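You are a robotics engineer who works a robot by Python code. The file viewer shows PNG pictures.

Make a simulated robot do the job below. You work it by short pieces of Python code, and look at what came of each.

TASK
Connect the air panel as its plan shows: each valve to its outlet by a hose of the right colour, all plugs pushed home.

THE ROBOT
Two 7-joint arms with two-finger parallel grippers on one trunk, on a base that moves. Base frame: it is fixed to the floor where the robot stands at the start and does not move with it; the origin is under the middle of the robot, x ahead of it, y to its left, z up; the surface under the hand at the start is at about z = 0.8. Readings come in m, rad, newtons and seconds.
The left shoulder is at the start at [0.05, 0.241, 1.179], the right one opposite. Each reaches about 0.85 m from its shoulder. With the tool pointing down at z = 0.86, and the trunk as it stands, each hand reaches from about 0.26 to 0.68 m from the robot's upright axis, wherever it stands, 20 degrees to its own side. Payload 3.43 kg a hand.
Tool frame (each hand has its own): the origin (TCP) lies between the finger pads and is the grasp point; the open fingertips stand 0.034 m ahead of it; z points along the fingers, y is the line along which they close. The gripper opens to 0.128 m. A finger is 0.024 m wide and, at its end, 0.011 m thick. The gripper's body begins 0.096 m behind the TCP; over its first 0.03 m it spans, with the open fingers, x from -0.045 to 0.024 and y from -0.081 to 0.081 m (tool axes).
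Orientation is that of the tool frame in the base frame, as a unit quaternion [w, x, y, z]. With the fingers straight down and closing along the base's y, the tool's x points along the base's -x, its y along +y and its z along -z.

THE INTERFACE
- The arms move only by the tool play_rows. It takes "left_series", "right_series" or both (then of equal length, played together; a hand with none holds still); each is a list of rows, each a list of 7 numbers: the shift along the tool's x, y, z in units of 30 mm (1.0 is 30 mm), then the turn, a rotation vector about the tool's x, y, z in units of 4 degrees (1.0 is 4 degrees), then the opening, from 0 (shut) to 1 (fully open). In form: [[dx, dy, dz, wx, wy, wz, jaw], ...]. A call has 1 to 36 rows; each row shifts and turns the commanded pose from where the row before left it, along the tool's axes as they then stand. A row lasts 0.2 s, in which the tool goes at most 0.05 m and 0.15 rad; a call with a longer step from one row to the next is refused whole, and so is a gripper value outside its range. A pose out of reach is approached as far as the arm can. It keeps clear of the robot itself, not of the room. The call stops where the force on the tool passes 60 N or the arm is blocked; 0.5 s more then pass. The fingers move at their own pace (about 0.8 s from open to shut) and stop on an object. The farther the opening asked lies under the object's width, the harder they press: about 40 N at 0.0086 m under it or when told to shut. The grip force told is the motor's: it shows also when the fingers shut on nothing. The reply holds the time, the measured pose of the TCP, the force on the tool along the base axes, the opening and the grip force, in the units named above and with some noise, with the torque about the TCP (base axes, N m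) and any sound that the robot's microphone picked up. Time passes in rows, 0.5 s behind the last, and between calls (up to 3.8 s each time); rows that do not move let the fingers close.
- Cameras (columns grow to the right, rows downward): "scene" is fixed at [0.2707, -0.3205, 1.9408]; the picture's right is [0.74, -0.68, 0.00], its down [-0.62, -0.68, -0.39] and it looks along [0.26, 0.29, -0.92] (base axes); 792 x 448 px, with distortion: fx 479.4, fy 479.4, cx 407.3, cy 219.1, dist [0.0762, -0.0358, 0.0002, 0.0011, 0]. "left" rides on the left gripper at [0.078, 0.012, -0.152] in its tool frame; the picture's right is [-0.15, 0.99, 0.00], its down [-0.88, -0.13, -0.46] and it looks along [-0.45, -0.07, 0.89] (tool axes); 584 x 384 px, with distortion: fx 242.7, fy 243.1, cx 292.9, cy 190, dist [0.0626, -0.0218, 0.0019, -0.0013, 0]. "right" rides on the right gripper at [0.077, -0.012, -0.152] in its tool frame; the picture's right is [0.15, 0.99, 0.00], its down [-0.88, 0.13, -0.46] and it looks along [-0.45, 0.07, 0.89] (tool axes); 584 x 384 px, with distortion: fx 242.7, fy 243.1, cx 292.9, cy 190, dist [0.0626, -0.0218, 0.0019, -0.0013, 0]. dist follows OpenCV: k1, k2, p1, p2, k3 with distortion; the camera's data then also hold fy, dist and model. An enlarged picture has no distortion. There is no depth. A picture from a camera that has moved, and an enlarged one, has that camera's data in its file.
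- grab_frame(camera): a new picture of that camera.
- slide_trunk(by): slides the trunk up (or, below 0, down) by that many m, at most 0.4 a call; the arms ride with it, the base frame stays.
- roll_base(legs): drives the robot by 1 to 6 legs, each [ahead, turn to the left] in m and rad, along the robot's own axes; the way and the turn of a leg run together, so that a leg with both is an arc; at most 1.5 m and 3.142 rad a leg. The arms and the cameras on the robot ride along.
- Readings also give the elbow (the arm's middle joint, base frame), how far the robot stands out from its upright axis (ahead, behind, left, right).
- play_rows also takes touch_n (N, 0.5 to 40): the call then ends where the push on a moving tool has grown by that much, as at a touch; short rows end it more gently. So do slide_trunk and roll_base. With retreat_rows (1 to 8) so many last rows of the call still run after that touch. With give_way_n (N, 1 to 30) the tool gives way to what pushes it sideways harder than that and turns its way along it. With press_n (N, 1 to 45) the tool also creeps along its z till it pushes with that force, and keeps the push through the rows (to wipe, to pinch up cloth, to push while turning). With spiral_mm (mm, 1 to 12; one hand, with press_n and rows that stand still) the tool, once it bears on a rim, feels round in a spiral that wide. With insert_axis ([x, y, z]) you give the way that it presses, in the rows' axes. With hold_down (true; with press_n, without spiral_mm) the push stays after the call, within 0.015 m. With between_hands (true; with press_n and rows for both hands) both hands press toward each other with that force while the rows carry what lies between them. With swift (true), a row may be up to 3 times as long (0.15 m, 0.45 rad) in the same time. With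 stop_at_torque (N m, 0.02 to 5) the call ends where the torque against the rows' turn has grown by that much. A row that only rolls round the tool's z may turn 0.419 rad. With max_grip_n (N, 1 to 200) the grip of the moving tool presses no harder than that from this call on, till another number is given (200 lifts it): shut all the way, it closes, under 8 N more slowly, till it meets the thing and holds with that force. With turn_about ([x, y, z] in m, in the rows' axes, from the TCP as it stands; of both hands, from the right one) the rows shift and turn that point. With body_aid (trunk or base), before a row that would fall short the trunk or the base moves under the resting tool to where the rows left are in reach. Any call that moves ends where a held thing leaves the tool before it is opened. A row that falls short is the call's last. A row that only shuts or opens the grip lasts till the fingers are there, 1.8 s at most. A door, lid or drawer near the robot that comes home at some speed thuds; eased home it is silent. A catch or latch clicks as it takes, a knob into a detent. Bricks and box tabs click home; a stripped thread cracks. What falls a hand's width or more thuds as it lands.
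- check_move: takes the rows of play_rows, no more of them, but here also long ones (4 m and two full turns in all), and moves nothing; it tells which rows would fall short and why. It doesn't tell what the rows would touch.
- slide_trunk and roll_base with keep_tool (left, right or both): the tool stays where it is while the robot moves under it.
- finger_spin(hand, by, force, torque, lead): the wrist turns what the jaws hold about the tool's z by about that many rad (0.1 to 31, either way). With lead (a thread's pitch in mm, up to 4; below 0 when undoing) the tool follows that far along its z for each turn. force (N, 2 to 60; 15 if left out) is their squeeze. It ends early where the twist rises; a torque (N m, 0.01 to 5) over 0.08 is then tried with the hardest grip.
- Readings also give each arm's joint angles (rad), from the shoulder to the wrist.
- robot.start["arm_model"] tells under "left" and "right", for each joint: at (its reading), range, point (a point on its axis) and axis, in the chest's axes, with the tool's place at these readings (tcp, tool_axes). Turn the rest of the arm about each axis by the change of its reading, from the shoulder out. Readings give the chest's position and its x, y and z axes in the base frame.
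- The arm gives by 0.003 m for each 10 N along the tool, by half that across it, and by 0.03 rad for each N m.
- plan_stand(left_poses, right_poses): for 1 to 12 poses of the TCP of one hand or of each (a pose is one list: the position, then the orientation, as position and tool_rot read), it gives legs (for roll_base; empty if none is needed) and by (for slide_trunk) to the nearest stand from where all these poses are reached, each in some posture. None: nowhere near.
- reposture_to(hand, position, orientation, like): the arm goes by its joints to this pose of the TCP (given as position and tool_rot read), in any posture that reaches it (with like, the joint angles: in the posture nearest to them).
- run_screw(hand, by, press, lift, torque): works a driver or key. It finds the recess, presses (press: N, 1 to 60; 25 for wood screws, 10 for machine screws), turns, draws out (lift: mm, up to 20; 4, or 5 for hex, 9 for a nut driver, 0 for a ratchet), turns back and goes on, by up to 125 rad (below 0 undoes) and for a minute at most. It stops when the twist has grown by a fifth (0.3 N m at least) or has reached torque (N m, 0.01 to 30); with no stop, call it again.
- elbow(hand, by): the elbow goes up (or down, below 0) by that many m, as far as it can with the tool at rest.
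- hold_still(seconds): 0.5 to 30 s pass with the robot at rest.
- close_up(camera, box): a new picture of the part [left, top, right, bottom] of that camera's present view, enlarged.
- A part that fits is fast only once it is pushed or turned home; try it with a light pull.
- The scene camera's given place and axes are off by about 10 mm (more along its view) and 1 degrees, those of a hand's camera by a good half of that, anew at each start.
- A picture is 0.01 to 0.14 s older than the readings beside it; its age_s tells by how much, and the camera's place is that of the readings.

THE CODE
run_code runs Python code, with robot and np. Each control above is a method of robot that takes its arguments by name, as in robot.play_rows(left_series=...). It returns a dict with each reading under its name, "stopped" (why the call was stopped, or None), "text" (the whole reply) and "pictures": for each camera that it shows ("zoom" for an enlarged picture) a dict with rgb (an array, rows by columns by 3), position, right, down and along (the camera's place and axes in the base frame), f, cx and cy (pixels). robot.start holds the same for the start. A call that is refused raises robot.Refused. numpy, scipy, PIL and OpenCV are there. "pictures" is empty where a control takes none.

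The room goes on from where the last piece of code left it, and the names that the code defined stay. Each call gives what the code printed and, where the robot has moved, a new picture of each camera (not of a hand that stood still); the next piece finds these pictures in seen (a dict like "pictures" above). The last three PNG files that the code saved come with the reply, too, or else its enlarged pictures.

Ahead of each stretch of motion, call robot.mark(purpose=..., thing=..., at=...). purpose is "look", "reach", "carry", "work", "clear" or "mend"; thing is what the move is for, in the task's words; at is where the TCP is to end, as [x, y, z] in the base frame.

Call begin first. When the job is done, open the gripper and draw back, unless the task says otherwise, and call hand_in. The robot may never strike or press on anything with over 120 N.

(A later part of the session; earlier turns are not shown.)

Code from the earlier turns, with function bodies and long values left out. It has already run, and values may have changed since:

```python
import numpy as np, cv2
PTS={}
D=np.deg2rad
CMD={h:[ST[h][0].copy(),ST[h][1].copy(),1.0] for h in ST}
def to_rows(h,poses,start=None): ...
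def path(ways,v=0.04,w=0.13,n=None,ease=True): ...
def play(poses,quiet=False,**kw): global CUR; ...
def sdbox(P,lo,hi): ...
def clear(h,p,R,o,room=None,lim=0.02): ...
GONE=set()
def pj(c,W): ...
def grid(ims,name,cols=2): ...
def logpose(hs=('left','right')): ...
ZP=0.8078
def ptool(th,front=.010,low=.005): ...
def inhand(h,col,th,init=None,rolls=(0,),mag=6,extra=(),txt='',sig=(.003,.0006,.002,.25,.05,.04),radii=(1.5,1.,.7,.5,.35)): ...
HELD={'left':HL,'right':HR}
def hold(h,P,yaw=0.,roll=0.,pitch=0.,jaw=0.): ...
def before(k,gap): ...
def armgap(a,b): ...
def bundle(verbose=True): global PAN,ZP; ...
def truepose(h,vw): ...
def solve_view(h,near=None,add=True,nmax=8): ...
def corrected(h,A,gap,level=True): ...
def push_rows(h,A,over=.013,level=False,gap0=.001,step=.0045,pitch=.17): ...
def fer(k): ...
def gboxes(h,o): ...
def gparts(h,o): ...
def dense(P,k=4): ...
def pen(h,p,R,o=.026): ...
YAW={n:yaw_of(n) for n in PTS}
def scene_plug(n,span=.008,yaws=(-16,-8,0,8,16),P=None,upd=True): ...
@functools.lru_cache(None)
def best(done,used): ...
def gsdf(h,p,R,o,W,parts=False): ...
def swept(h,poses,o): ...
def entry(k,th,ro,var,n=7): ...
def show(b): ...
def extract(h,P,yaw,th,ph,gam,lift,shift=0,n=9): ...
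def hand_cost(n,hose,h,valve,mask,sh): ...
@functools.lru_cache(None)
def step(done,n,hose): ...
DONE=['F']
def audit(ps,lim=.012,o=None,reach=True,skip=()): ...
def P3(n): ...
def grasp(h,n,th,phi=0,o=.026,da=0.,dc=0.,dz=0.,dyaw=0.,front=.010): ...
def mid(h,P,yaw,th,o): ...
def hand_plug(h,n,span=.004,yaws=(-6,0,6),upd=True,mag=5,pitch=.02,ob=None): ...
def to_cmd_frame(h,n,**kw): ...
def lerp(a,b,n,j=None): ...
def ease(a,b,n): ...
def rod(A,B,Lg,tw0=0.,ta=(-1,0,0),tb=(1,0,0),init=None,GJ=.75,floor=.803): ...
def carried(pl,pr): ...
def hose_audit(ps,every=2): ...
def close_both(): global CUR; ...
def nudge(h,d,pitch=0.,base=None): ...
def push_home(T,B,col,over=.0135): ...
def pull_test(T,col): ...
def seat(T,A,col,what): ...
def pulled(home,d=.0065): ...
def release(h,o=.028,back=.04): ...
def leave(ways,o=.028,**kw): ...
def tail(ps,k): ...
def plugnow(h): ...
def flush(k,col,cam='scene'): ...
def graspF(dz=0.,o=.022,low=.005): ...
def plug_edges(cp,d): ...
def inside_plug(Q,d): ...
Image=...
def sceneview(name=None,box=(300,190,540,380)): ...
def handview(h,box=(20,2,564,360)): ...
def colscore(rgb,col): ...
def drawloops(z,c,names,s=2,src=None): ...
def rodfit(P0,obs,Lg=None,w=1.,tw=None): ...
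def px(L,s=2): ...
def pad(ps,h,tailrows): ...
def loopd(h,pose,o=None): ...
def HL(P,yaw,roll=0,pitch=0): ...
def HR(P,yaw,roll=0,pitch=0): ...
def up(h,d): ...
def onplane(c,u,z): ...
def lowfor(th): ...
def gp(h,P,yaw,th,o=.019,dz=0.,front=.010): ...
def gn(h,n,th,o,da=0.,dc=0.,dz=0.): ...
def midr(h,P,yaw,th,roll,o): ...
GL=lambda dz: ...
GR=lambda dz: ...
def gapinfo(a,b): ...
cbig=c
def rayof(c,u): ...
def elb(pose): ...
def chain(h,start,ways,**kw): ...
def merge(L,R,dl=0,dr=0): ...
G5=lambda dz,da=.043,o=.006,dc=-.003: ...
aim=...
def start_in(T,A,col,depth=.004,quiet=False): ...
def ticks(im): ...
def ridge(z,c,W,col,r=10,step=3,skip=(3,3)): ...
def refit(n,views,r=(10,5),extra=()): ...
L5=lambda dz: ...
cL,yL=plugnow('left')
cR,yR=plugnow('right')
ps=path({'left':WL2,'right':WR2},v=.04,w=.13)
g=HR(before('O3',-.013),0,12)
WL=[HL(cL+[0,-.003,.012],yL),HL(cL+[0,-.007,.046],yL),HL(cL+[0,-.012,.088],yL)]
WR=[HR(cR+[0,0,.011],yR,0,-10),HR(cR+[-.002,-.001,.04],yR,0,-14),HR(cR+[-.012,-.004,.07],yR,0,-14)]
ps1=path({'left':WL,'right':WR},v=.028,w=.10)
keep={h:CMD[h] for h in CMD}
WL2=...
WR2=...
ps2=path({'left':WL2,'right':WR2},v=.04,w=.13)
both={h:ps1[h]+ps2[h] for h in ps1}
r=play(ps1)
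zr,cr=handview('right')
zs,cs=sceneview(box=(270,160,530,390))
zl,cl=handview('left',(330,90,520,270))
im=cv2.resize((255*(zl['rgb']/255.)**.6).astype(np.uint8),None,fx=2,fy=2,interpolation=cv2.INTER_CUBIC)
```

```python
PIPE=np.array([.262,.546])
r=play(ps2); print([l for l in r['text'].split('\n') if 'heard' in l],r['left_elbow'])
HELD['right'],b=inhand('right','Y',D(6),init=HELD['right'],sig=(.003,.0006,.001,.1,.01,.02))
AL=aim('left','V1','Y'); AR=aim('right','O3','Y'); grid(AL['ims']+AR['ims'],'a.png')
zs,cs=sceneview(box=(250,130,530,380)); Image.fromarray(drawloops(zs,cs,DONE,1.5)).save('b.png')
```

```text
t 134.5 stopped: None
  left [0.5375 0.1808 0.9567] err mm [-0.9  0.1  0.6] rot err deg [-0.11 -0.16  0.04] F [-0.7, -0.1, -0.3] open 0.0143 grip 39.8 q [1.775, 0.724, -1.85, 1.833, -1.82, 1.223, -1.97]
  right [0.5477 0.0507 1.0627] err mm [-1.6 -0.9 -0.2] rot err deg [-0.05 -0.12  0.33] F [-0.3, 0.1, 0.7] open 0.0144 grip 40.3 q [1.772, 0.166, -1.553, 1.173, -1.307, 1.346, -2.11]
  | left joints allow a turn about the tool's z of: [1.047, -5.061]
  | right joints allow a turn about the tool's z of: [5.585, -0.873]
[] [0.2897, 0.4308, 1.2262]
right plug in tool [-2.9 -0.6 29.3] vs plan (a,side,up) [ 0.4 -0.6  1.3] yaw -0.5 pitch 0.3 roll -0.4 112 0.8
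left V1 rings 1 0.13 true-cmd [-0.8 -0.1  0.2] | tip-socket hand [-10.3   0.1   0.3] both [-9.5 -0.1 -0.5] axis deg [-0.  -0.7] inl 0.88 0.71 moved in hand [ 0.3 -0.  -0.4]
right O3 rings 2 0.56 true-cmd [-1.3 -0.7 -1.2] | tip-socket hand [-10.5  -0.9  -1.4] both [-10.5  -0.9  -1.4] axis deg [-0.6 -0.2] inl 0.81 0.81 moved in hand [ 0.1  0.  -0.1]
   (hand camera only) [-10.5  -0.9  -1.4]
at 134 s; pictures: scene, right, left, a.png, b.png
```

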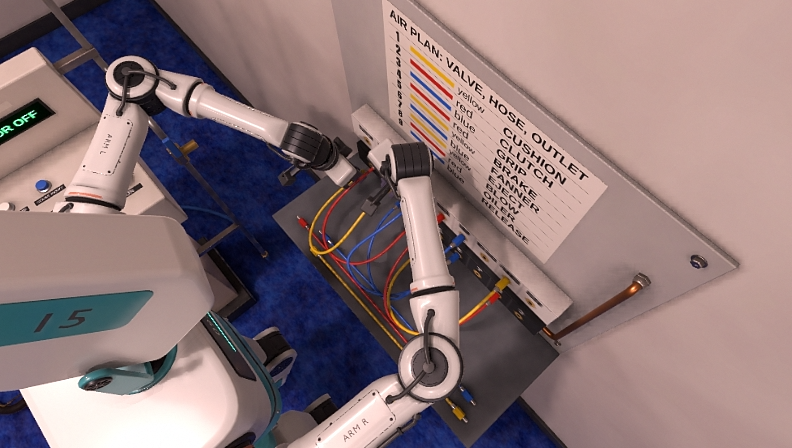

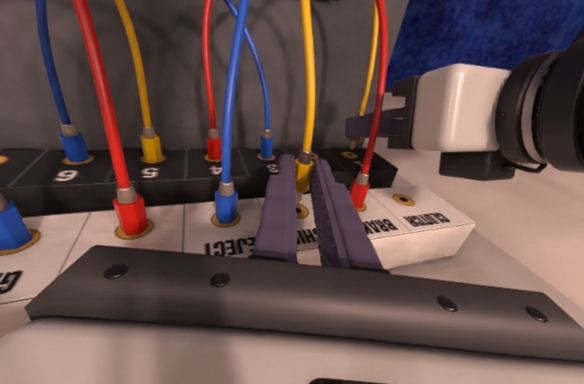

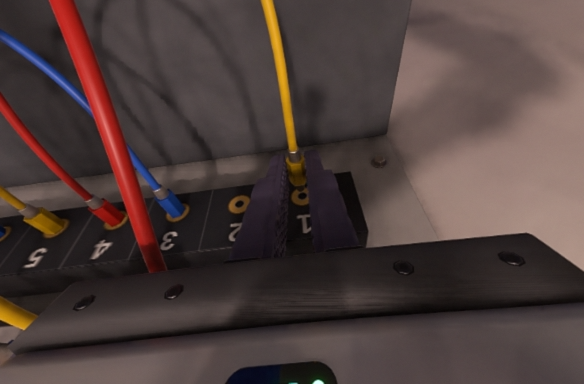

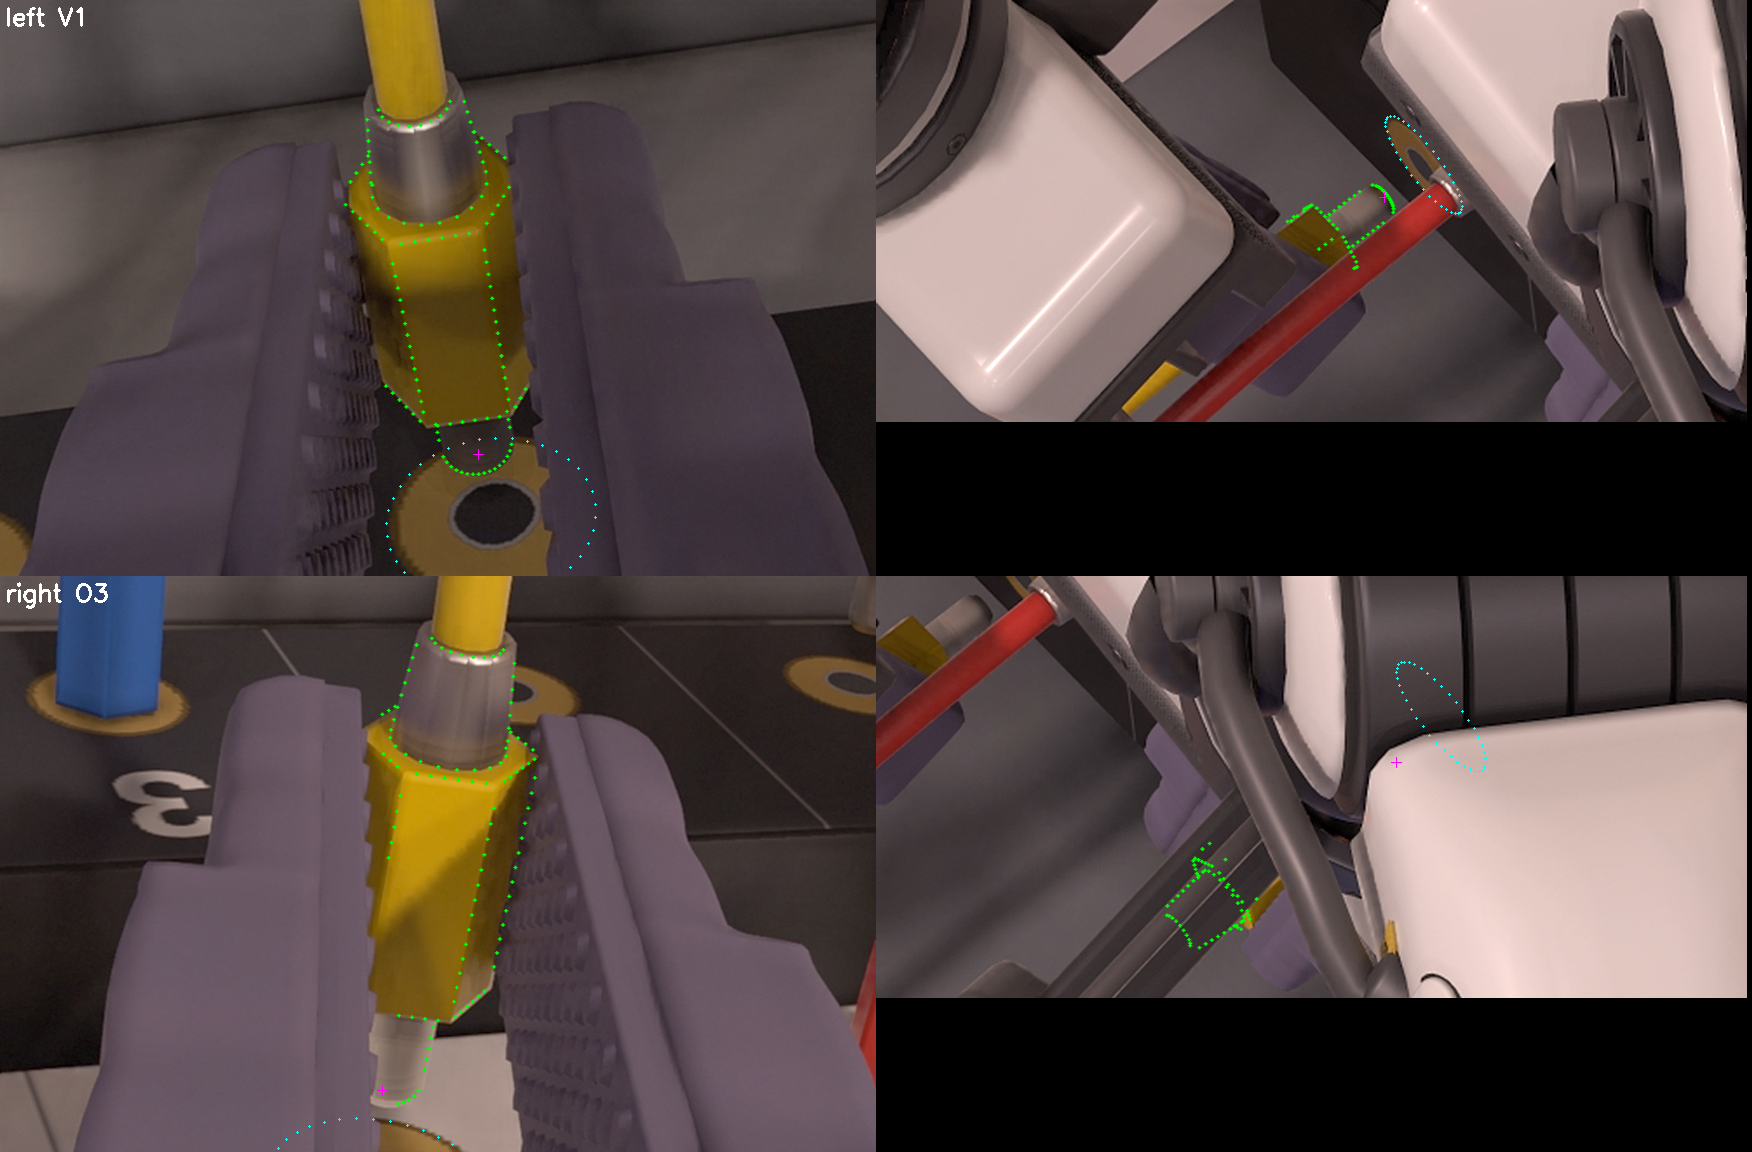

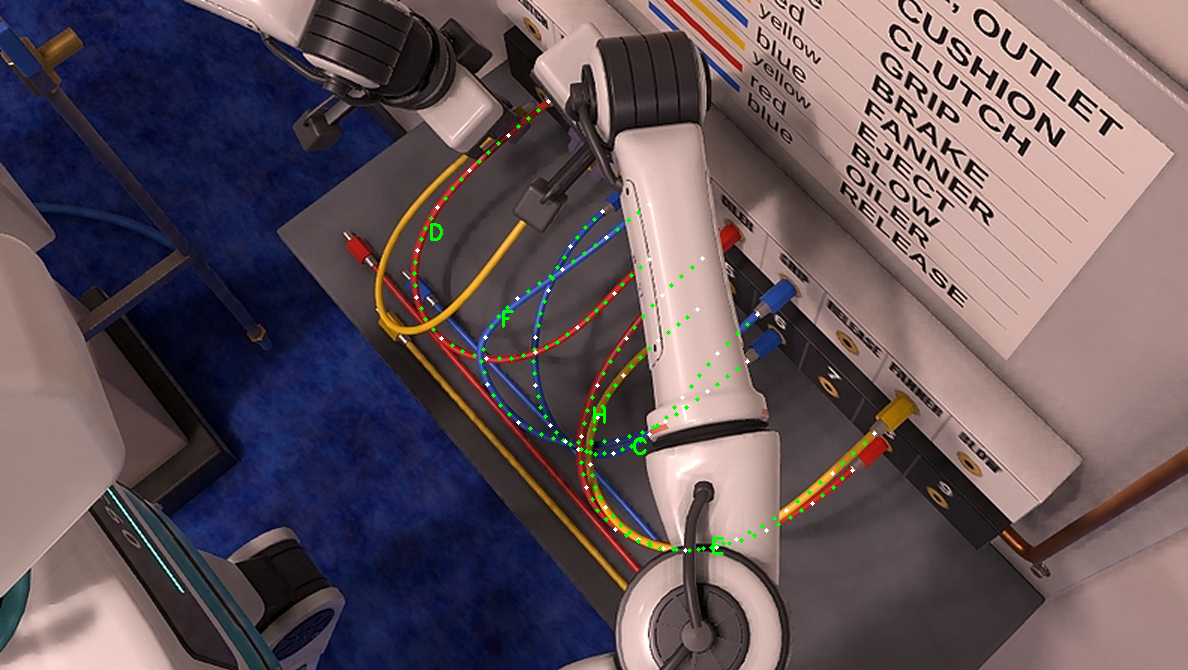

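```python
AR['e']=AR['e']+np.array([-.0003,-.0001,.00033]); AL['e'][2]+=.0002
ok,B=seat({'left':'V1','right':'O3'},{'left':AL,'right':AR},'Y','yellow hose valve 1 to CUSHION')
```

```text
t 135.8 stopped: None
  left [0.5508 0.1808 0.9572] err mm [-1.7 -0.   0.8] rot err deg [0.   0.09 0.06] F [-1.5, 1.0, -0.7] open 0.0143 grip 39.5 q [1.766, 0.7, -1.845, 1.772, -1.803, 1.216, -2.009]
  right [0.5622 0.0513 1.064 ] err mm [-2.3 -1.4  0. ] rot err deg [-0.16  0.1   0.37] F [-3.0, -0.4, -1.0] open 0.0144 grip 40.4 q [1.765, 0.124, -1.55, 1.07, -1.3, 1.367, -2.169]
  | left joints allow a turn about the tool's z of: [0.873, -5.061]
  | right joints allow a turn about the tool's z of: [5.585, -0.698]
left V1 rings 1 0.12 true-cmd [-1.8 -0.4 -0.7] | tip-socket hand [ 3.   0.  -1.4] both [ 2.1  0.  -0.7] axis deg [ 0.2 -2.2] inl 0.8 0.72 moved in hand [-1.3  0.2  1.1]
right O3 rings 1 0.13 true-cmd [-2.8 -1.3 -0.8] | tip-socket hand [ 3.2 -0.6  0.4] both [ 3.2 -0.6  0.4] axis deg [-0.5  0. ] inl 0.86 0.86 moved in hand [ 0.1 -0.   0.1]
   (hand camera only) [ 3.2 -0.6  0.4]
t 137.3 stopped: None
  left [0.5612 0.1814 0.9566] err mm [-14.7   0.6   0.7] rot err deg [0.36 2.07 0.02] F [-25.4, 3.5, 2.7] open 0.0143 grip 39.7 q [1.751, 0.668, -1.84, 1.698, -1.787, 1.213, -2.054]
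  right [0.5711 0.0513 1.0625] err mm [-14.2  -1.4  -1.3] rot err deg [-0.26  1.53  0.92] F [-20.7, -4.8, -1.6] open 0.0144 grip 39.6 q [1.754, 0.087, -1.548, 0.979, -1.3, 1.377, -2.224]
  | left joints allow a turn about the tool's z of: [0.873, -5.76]
  | right joints allow a turn about the tool's z of: [5.411, -0.698]
  | heard: snap, snap
left V1 rings 1 0.03 true-cmd [-14.3  -0.7  -0.6] | tip-socket hand [13.7 -0.  -0.9] both [14.1  0.2 -0.8] axis deg [0.7 0.1] inl 0.89 0.83 moved in hand [ 1.1  0.  -0.6]
right O3 rings 0 None true-cmd [-13.5  -1.6  -1.2] | tip-socket hand [13.2 -1.2  0.5] both [13.2 -1.2  0.5] axis deg [-0.7  0.4] inl 0.88 0.88 moved in hand [-0.2 -0.4  0.7]
   (hand camera only) [13.2 -1.2  0.5]
t 138.1 stopped: None
  left [0.5607 0.1818 0.9561] err mm [ 3.9  1.  -0.3] rot err deg [-0.18 -0.38 -0.2 ] F [8.1, 0.4, -3.4] open 0.0143 grip 40.0 q [1.758, 0.695, -1.836, 1.749, -1.812, 1.211, -2.025]
  right [0.5706 0.051  1.062 ] err mm [ 4.4 -1.7 -2. ] rot err deg [ 0.79 -0.65 -0.07] F [8.5, 1.8, 0.2] open 0.0144 grip 40.1 q [1.759, 0.131, -1.543, 1.068, -1.312, 1.347, -2.173]
  | left joints allow a turn about the tool's z of: [0.873, -5.061]
  | right joints allow a turn about the tool's z of: [5.585, -0.698]
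left V1 rings 1 0.11 true-cmd [ 3.5  0.2 -0.6] | tip-socket hand [12.9  0.4  0. ] both [12.5  0.4  0.2] axis deg [ 0.  -0.2] inl 0.88 0.78 moved in hand [-0.6 -0.1  0.5]
right O3 rings 1 0.07 true-cmd [ 5.2 -0.8 -2.4] | tip-socket hand [13.3  0.  -0.5] both [13.3  0.  -0.5] axis deg [-1.   0.8] inl 0.89 0.89 moved in hand [-0.  -0.1  0.3]
   (hand camera only) [13.3  0.  -0.5]
RESULT {'left': 'V1', 'right': 'O3'} snaps 2, holds
at 138 s; pictures: scene, right, left, a.png
```

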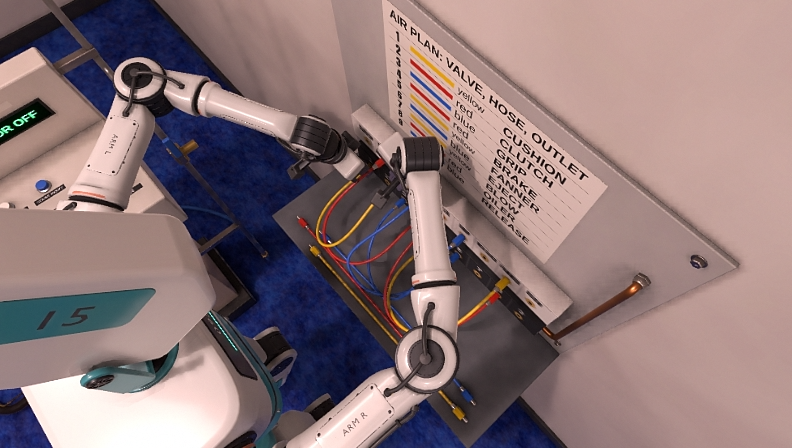

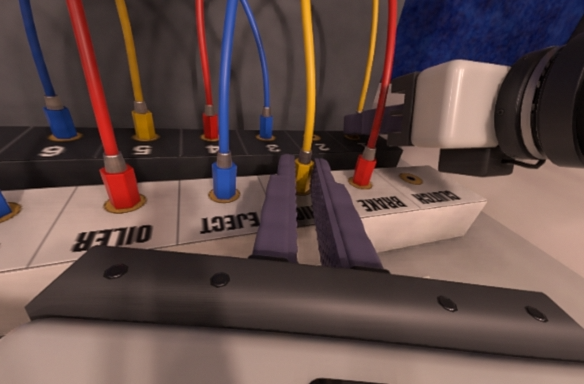

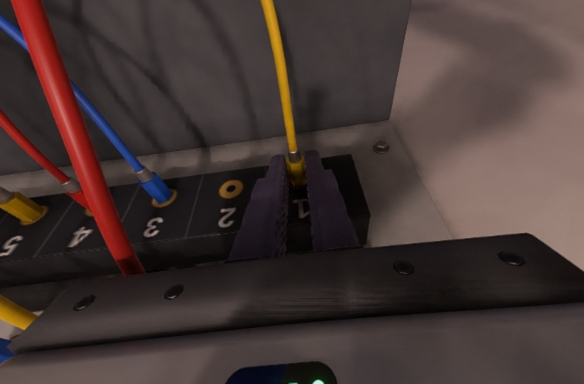

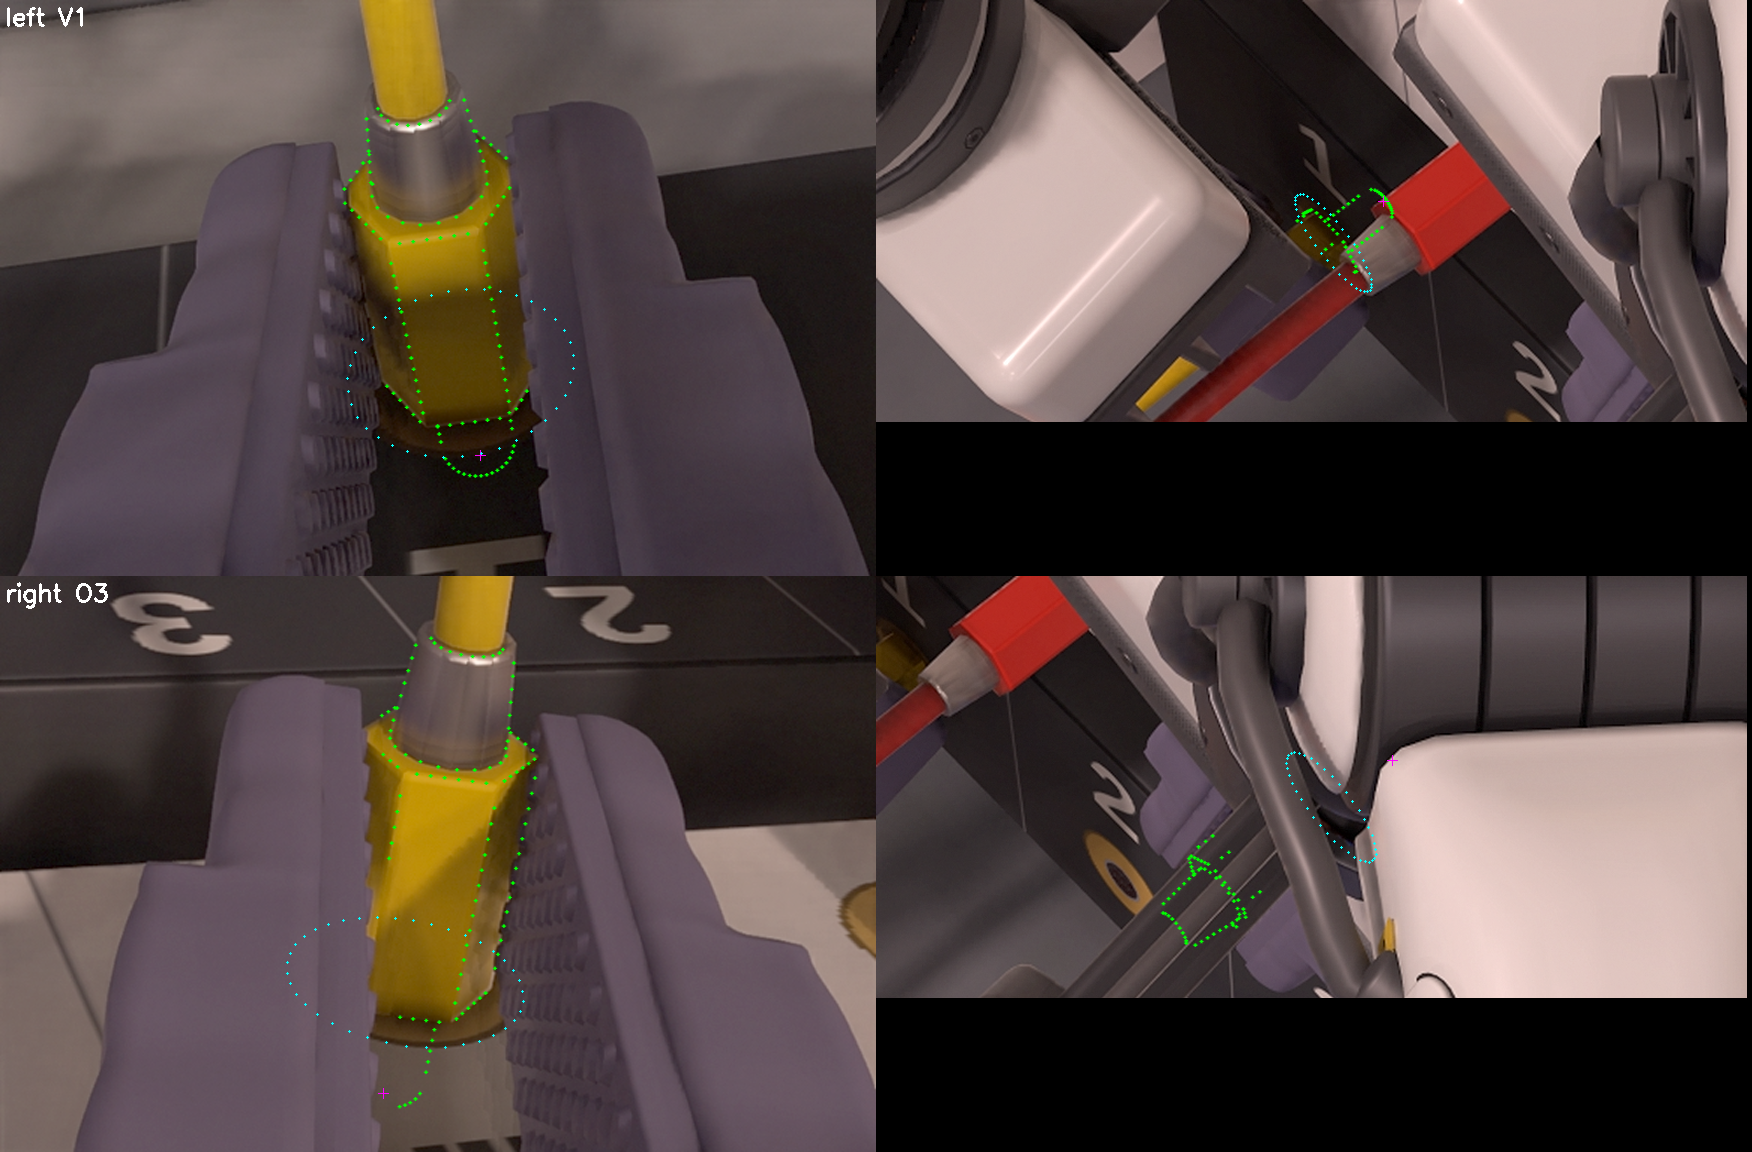

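```python
DONE.append('A'); GONE.add('h5')
SF=robot.grab_frame(camera='scene')['pictures']['scene']
zs,cs=sceneview(box=(260,140,520,370)); zl,cl=handview('left'); zr,cr=handview('right')
refit('A',[(zs,cs),(zl,cl)],r=(14,8,5)); refit('D',[(zs,cs),(zl,cl)],r=(8,5))
Image.fromarray(ticks(drawloops(zs,cs,DONE,2))).save('a.png')
ims=[scene_plug(n,upd=False) for n in['h6L','h7L','h8L','h6R','h7R','h8R']]; grid(ims,'b.png',3)
```

```text
A [20, 6] max res 0.7 [[0.555, 0.061, 1.036], [0.514, 0.059, 1.031], [0.475, 0.055, 1.019], [0.437, 0.052, 1.001], [0.405, 0.059, 0.977], [0.382, 0.08, 0.95], [0.38, 0.114, 0.926], [0.399, 0.147, 0.913], [0.433, 0.17, 0.91], [0.473, 0.18, 0.915], [0.514, 0.181, 0.922], [0.555, 0.181, 0.926]]
D [22, 7] max res 0.9 [[0.555, 0.121, 1.036], [0.515, 0.122, 1.029], [0.477, 0.126, 1.012], [0.442, 0.128, 0.99], [0.41, 0.12, 0.965], [0.388, 0.099, 0.937], [0.383, 0.066, 0.913], [0.401, 0.032, 0.9], [0.435, 0.009, 0.901], [0.474, -0.001, 0.91], [0.514, -0.001, 0.921], [0.555, 0.001, 0.926]]
h6L [0.4084 0.1566 0.808 ] moved [-0.   0.1] yaw 92.5 0.78
h7L [0.3905 0.2256 0.808 ] moved [-0.  -0.1] yaw 90.1 0.87
h8L [0.3673 0.144  0.8079] moved [0. 0.] yaw 91.0 0.85
h6R [ 0.4196 -0.3423  0.8074] moved [-9.  0.] yaw -88.0 0.56
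h7R [ 0.3894 -0.273   0.8076] moved [-0.5  0.6] yaw -101.2 0.78
h8R [ 0.3759 -0.3551  0.8079] moved [-0.2 -0.2] yaw -88.9 0.92
at 138 s; pictures: a.png, b.png
```

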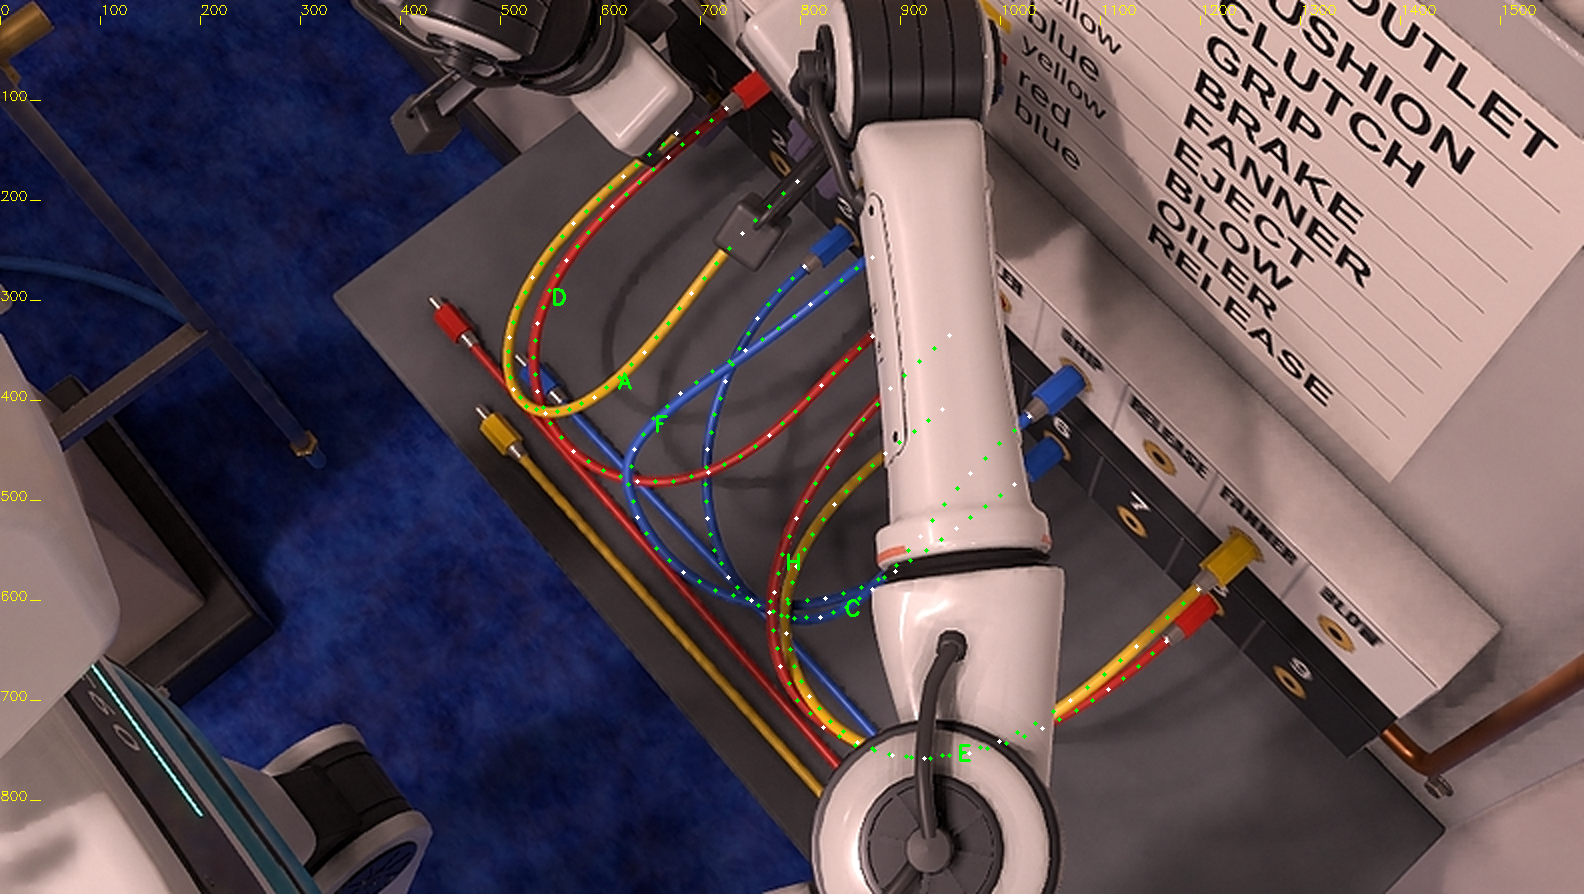

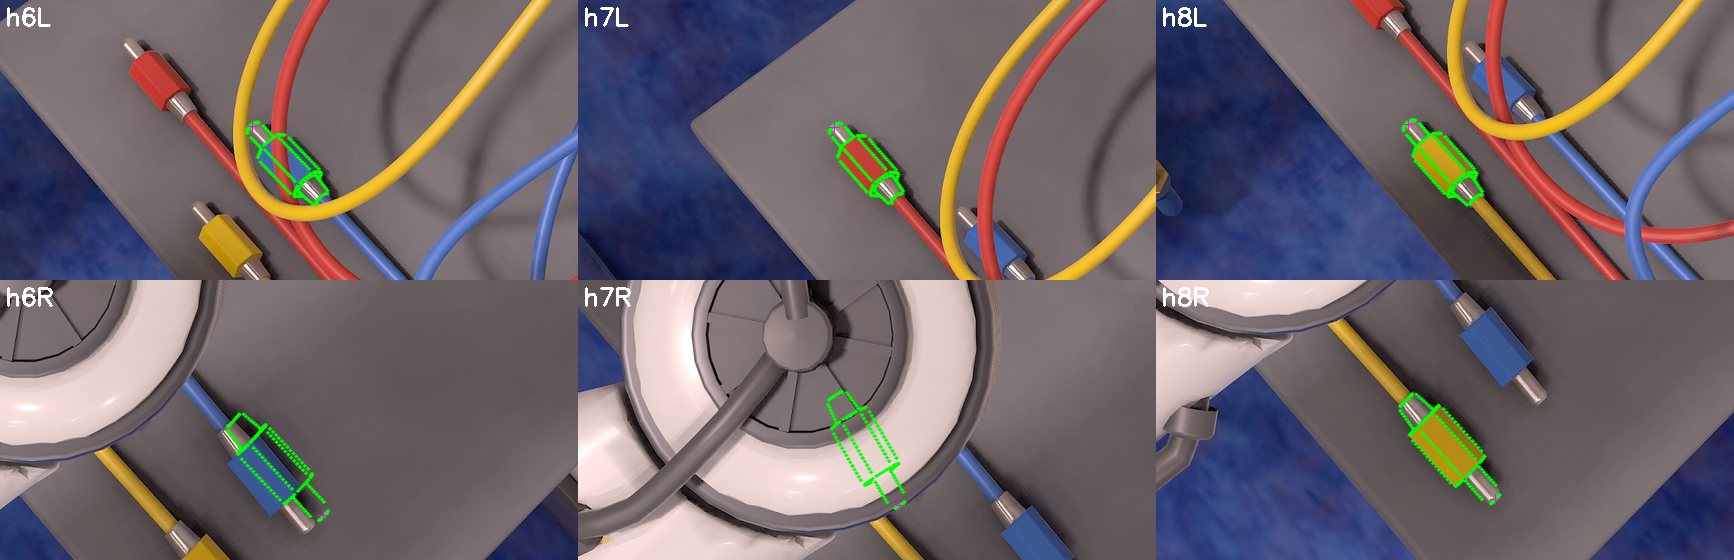

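```python
im=scene_plug('h6R',P=[.412,-.342,ZP]); Image.fromarray(im).save('a.png'); scene_plug('h8R'); scene_plug('h6L'); scene_plug('h7L')
def gy(h,n,th,o,dyaw=0.,da=0.,dc=0.,dz=0.):
    y=YAW[n]; a=np.array([np.cos(y),np.sin(y)]); c=np.array([-a[1],a[0]]); c*=-np.sign(c[0])
    return gp(h,PTS[n]+a*da+c*dc,np.rad2deg(y)+dyaw*(1 if h=='right' else -1),th,o,dz)
def shelfd(h,pose,names):
    out={}
    for n in names:
        a=np.array([np.cos(YAW[n]),np.sin(YAW[n]),0]); W=P3(n)+np.linspace(-.012,.012,7)[:,None]*a
        o=pose[2]*.128; Q=(W-pose[0])@pose[1]; B=gboxes(h,o); out[n]=round((min(sdbox(Q,*B[k]).min() for k in('f1','f2'))-.0081)*1e3,1)
    return out
for dy in(0,8,12,16):
    for dz in(.03,0):
        g=gy('right','h6R',22,.027,dyaw=dy,dc=-.001,dz=dz); print(dy,dz,loopd('right',g),shelfd('right',g,['h6R','h8R']))
L6=lambda dz,da=.042,o=.006,dc=-.004: gn('left','h6L',6,o,da=da,dc=dc,dz=dz)
for dz in(.1,.05,.025,0): print(dz,elb(L6(dz)),loopd('left',L6(dz)),shelfd('left',L6(dz),['h7L']))
for da in(.028,.014,0): print('da',da,loopd('left',L6(0,da,.0215,0)),shelfd('left',L6(0,da,.0215,0),['h8L']))
```

```text
h6R [ 0.4138 -0.3424  0.8079] moved [ 1.8 -0.4] yaw -91.9 0.93
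h8R [ 0.3759 -0.3551  0.8079] moved [-0.2 -0.2] yaw -88.9 0.92
h6L [0.409  0.1565 0.8077] moved [0.5 0.1] yaw 100.3 0.41
h7L [0.3905 0.2256 0.808 ] moved [-0.  -0.1] yaw 90.1 0.88
0 0.03 {'E': {'body': 30, 'cam': -10, 'stalk': -5, 'wrist': 10}} {'h6R': np.float64(18.8), 'h8R': np.float64(23.1)}
0 0 {'E': {'cam': -6, 'stalk': 0, 'wrist': 0}, 'H': {'cam': 12}} {'h6R': np.float64(4.4), 'h8R': np.float64(6.4)}
8 0.03 {'E': {'body': 26, 'cam': -7, 'stalk': 6, 'wrist': 15}} {'h6R': np.float64(19.0), 'h8R': np.float64(21.2)}
8 0 {'E': {'cam': -6, 'stalk': 2, 'wrist': 7}, 'H': {'body': 31, 'cam': 13}} {'h6R': np.float64(3.3), 'h8R': np.float64(6.4)}
12 0.03 {'E': {'body': 24, 'cam': 1, 'stalk': 15, 'wrist': 19}} {'h6R': np.float64(18.6), 'h8R': np.float64(20.3)}
12 0 {'E': {'cam': -1, 'stalk': 10, 'wrist': 11}, 'H': {'body': 29, 'cam': 15}} {'h6R': np.float64(2.5), 'h8R': np.float64(6.0)}
16 0.03 {'E': {'body': 21, 'cam': 11, 'stalk': 23, 'wrist': 22}} {'h6R': np.float64(18.2), 'h8R': np.float64(19.6)}
16 0 {'E': {'cam': 10, 'stalk': 19, 'wrist': 15}, 'H': {'body': 29, 'cam': 21}} {'h6R': np.float64(1.7), 'h8R': np.float64(5.5)}
0.1 43 {'A': {'f1': 11}} {'h7L': np.float64(88.7)}
0.05 44 {'D': {'body': 28, 'wrist': 25}, 'A': {'f1': 13, 'f3': 4}} {'h7L': np.float64(39.1)}
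0.025 45 {'D': {'body': 25, 'cam': 23, 'stalk': 30, 'wrist': 17}, 'A': {'f3': 1, 'cam': 25}} {'h7L': np.float64(14.8)}
0 47 {'D': {'body': 27, 'cam': 8, 'stalk': 10, 'wrist': 14}, 'A': {'f3': -1, 'body': 14, 'cam': 12}} {'h7L': np.float64(-0.1)}
da 0.028 {'D': {'body': 13, 'cam': 21, 'stalk': 14, 'wrist': 2}, 'A': {'f3': -10, 'body': 13, 'cam': 1}} {'h8L': np.float64(14.8)}
da 0.014 {'F': {'cam': 27}, 'D': {'body': 0, 'stalk': 15, 'wrist': -9}, 'A': {'f3': -16, 'body': 8, 'lump': 30, 'cam': -9, 'stalk': 21, 'wrist': 28}} {'h8L': np.float64(11.6)}
da 0 {'F': {'cam': 13}, 'D': {'f3': 22, 'body': -10, 'stalk': 22, 'wrist': -12}, 'A': {'f3': -16, 'body': 1, 'lump': 28, 'cam': -8, 'stalk': 9, 'wrist': 22}} {'h8L': np.float64(11.6)}
at 138 s; pictures: a.png
```

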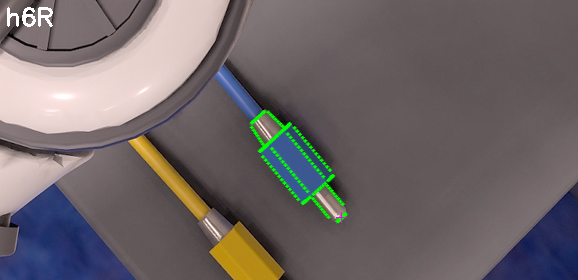

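```python
PTS['h6L']=np.array([.4084,.1566]); YAW['h6L']=D(92.4)
R6=lambda dz: gy('right','h6R',22,.026,dyaw=3,dz=dz)
L6=lambda dz,da=.040,o=.006,dc=-.005: gn('left','h6L',6,o,da=da,dc=dc,dz=dz)
R_=leave({'right':[midr('right',(.52,-.03,1.10),-6,9,10,.026),midr('right',(.47,-.2,1.085),-28,14,0,.026),midr('right',(.428,-.325,1.0),-68,20,0,.026),R6(.125),R6(.08)]},o=.026,v=.047,w=.14)['right']
L_=leave({'left':[mid('left',(.515,.196,.985),18,17,.022),mid('left',(.46,.208,.975),55,11,.012),mid('left',(.418,.205,.945),85,7,.006),L6(.10,.044),L6(.055,.042)]},o=.026,v=.04,w=.13)['left']
ps=merge(L_,R_); print(len(L_),len(R_))
audit(tail(ps,3),reach=False); print(robot.check_move(**{h+'_series':to_rows(h,ps[h]) for h in ps})['text'])
E_=[elb(p) for p in ps['left']]; G=[gapinfo(ps['left'][i],ps['right'][i])[0] for i in range(len(E_))]
for i in range(len(E_)): print(i,E_[i],G[i],loopd('left',ps['left'][i]),loopd('right',ps['right'][i]))
```

```text
21 22
left 19 rows; room {} loops {'A': (4, 'f3', 17)}
right 19 rows; room {} loops {}
hand gap 0.065 at 0
every row is in reach
0 60 (41, 'body', 'finger') {'D': {'f3': 26, 'body': 9}, 'A': {'f1': 1}} {'F': {'f1': 32, 'f3': 32}, 'D': {'f1': 31}, 'A': {'f1': 2}}
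1 60 (41, 'body', 'finger') {'D': {'f3': 26, 'body': 9}, 'A': {'f1': 1}} {'F': {'f1': 32, 'f3': 32}, 'D': {'f1': 31}, 'A': {'f1': 2}}
2 56 (48, 'body', 'finger') {'D': {'f3': 26, 'body': 30}, 'A': {'f1': 11}} {'A': {'f1': 14}}
3 50 (64, 'body', 'finger') {'D': {'f3': 25}} {}
4 49 (94, 'body', 'finger') {'D': {'f3': 27}} {}
5 51 (106, 'wrist', 'body') {'D': {'f3': 31}} {}
6 53 (129, 'wrist', 'body') {} {}
7 54 (157, 'wrist', 'body') {} {}
8 55 (184, 'wrist', 'body') {} {}
9 56 (210, 'wrist', 'body') {} {}
10 56 (230, 'wrist', 'body') {} {}
11 55 (250, 'wrist', 'body') {} {}
12 54 (256, 'cam', 'cam') {} {}
13 52 (257, 'cam', 'cam') {} {}
14 50 (256, 'cam', 'cam') {} {}
15 48 (255, 'cam', 'cam') {} {}
16 45 (254, 'cam', 'cam') {} {}
17 43 (252, 'cam', 'cam') {'A': {'f1': 28}} {}
18 41 (250, 'cam', 'cam') {'A': {'f1': 14}} {}
19 43 (250, 'cam', 'cam') {'D': {'body': 30}, 'A': {'f1': 9, 'f3': 8}} {}
20 44 (249, 'cam', 'cam') {'D': {'body': 28, 'wrist': 27}, 'A': {'f1': 10, 'f3': 4}} {'E': {'body': 27}}
21 44 (249, 'cam', 'cam') {'D': {'body': 28, 'wrist': 27}, 'A': {'f1': 10, 'f3': 4}} {'E': {'body': 20, 'cam': 31, 'wrist': 29}}
at 138 s; pictures: scene
```

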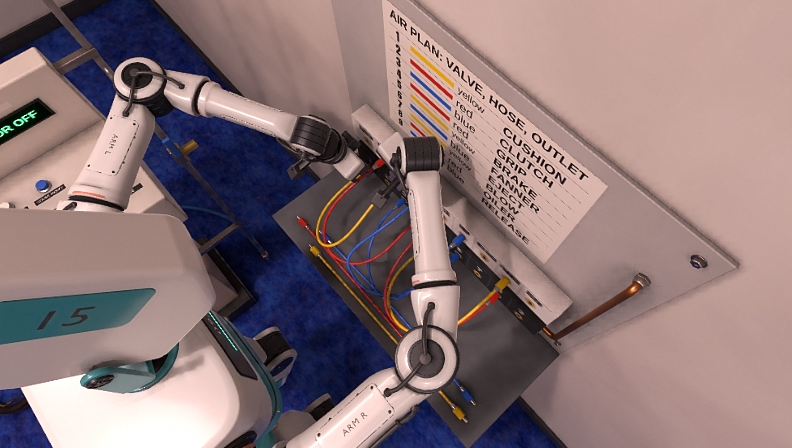

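```python
robot.mark(purpose='reach',thing='blue hose for valve 9 to RELEASE',at=R6(0)[0].tolist())
r=play(ps); print([l for l in r['text'].split('\n') if 'heard' in l],r['left_elbow'])
keepP={n:(PTS[n].copy(),YAW[n]) for n in('h6L','h6R','h7L')}
ims=[hand_plug('left','h6L',upd=False),hand_plug('left','h7L',upd=False),hand_plug('right','h6R',upd=False),hand_plug('right','h7R',upd=False)]; logpose()
zl,cl=handview('left'); zr,cr=handview('right')
grid(ims+[drawloops(zl,cl,DONE,1),drawloops(zr,cr,DONE,1)],'a.png',2)
SF=robot.grab_frame(camera='scene')['pictures']['scene']
grid([flush(k,c) for k,c in(('O2','R'),('O3','Y'),('V4','R'),('V3','B'))],'b.png',2)
```

```text
t 143.0 stopped: None
  left [0.4115 0.1949 0.8935] err mm [-0.4  1.6  1.5] rot err deg [-0.08  0.11  0.04] F [0.5, 0.1, 0.0] open 0.0068 grip 0.0 q [1.721, 0.724, -1.934, 1.958, -1.593, 1.384, -0.309]
  right [ 0.4155 -0.3301  0.9143] err mm [ 2.  -1.5 -3.7] rot err deg [0.16 0.11 0.26] F [-0.2, 0.3, -0.4] open 0.0265 grip 0.0 q [1.815, 0.925, -2.03, 1.99, -1.742, 1.597, -0.541]
  | left joints allow a turn about the tool's z of: [2.618, -3.316]
  | right joints allow a turn about the tool's z of: [3.491, -2.443]
[] [0.2929, 0.4337, 1.213]
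left h6L [0.4087 0.1572 0.8074] moved [ 0.3  0.6 -0.5] yaw 92.4 pitch 0.6 107 0.9
left h7L [0.3913 0.2266 0.8068] moved [ 0.9  1.  -1.1] yaw 80.7 pitch -0.9 45 0.56
right h6R [ 0.4139 -0.3422  0.8074] moved [ 0.1  0.3 -0.6] yaw -91.8 pitch -0.4 163 0.86
right h7R [ 0.3899 -0.2735  0.8076] moved [ 0.   0.1 -0.4] yaw -89.9 pitch 0.4 168 0.89
left cam-cmd [-0.6  0.3  1. ] read-cmd [-0.4  1.6  1.5] rot [-0.18  0.09 -0.09]
right cam-cmd [ 1.8 -1.5 -4.2] read-cmd [ 2.  -1.5 -3.7] rot [0.32 0.1  0.35]
O2 gap to face mm 0.9 inl 0.89
O3 gap to face mm 0.3 inl 0.83
V4 gap to face mm 0.2 inl 0.83
V3 gap to face mm 0.6 inl 0.88
at 143 s; pictures: scene, right, left, a.png, b.png
```

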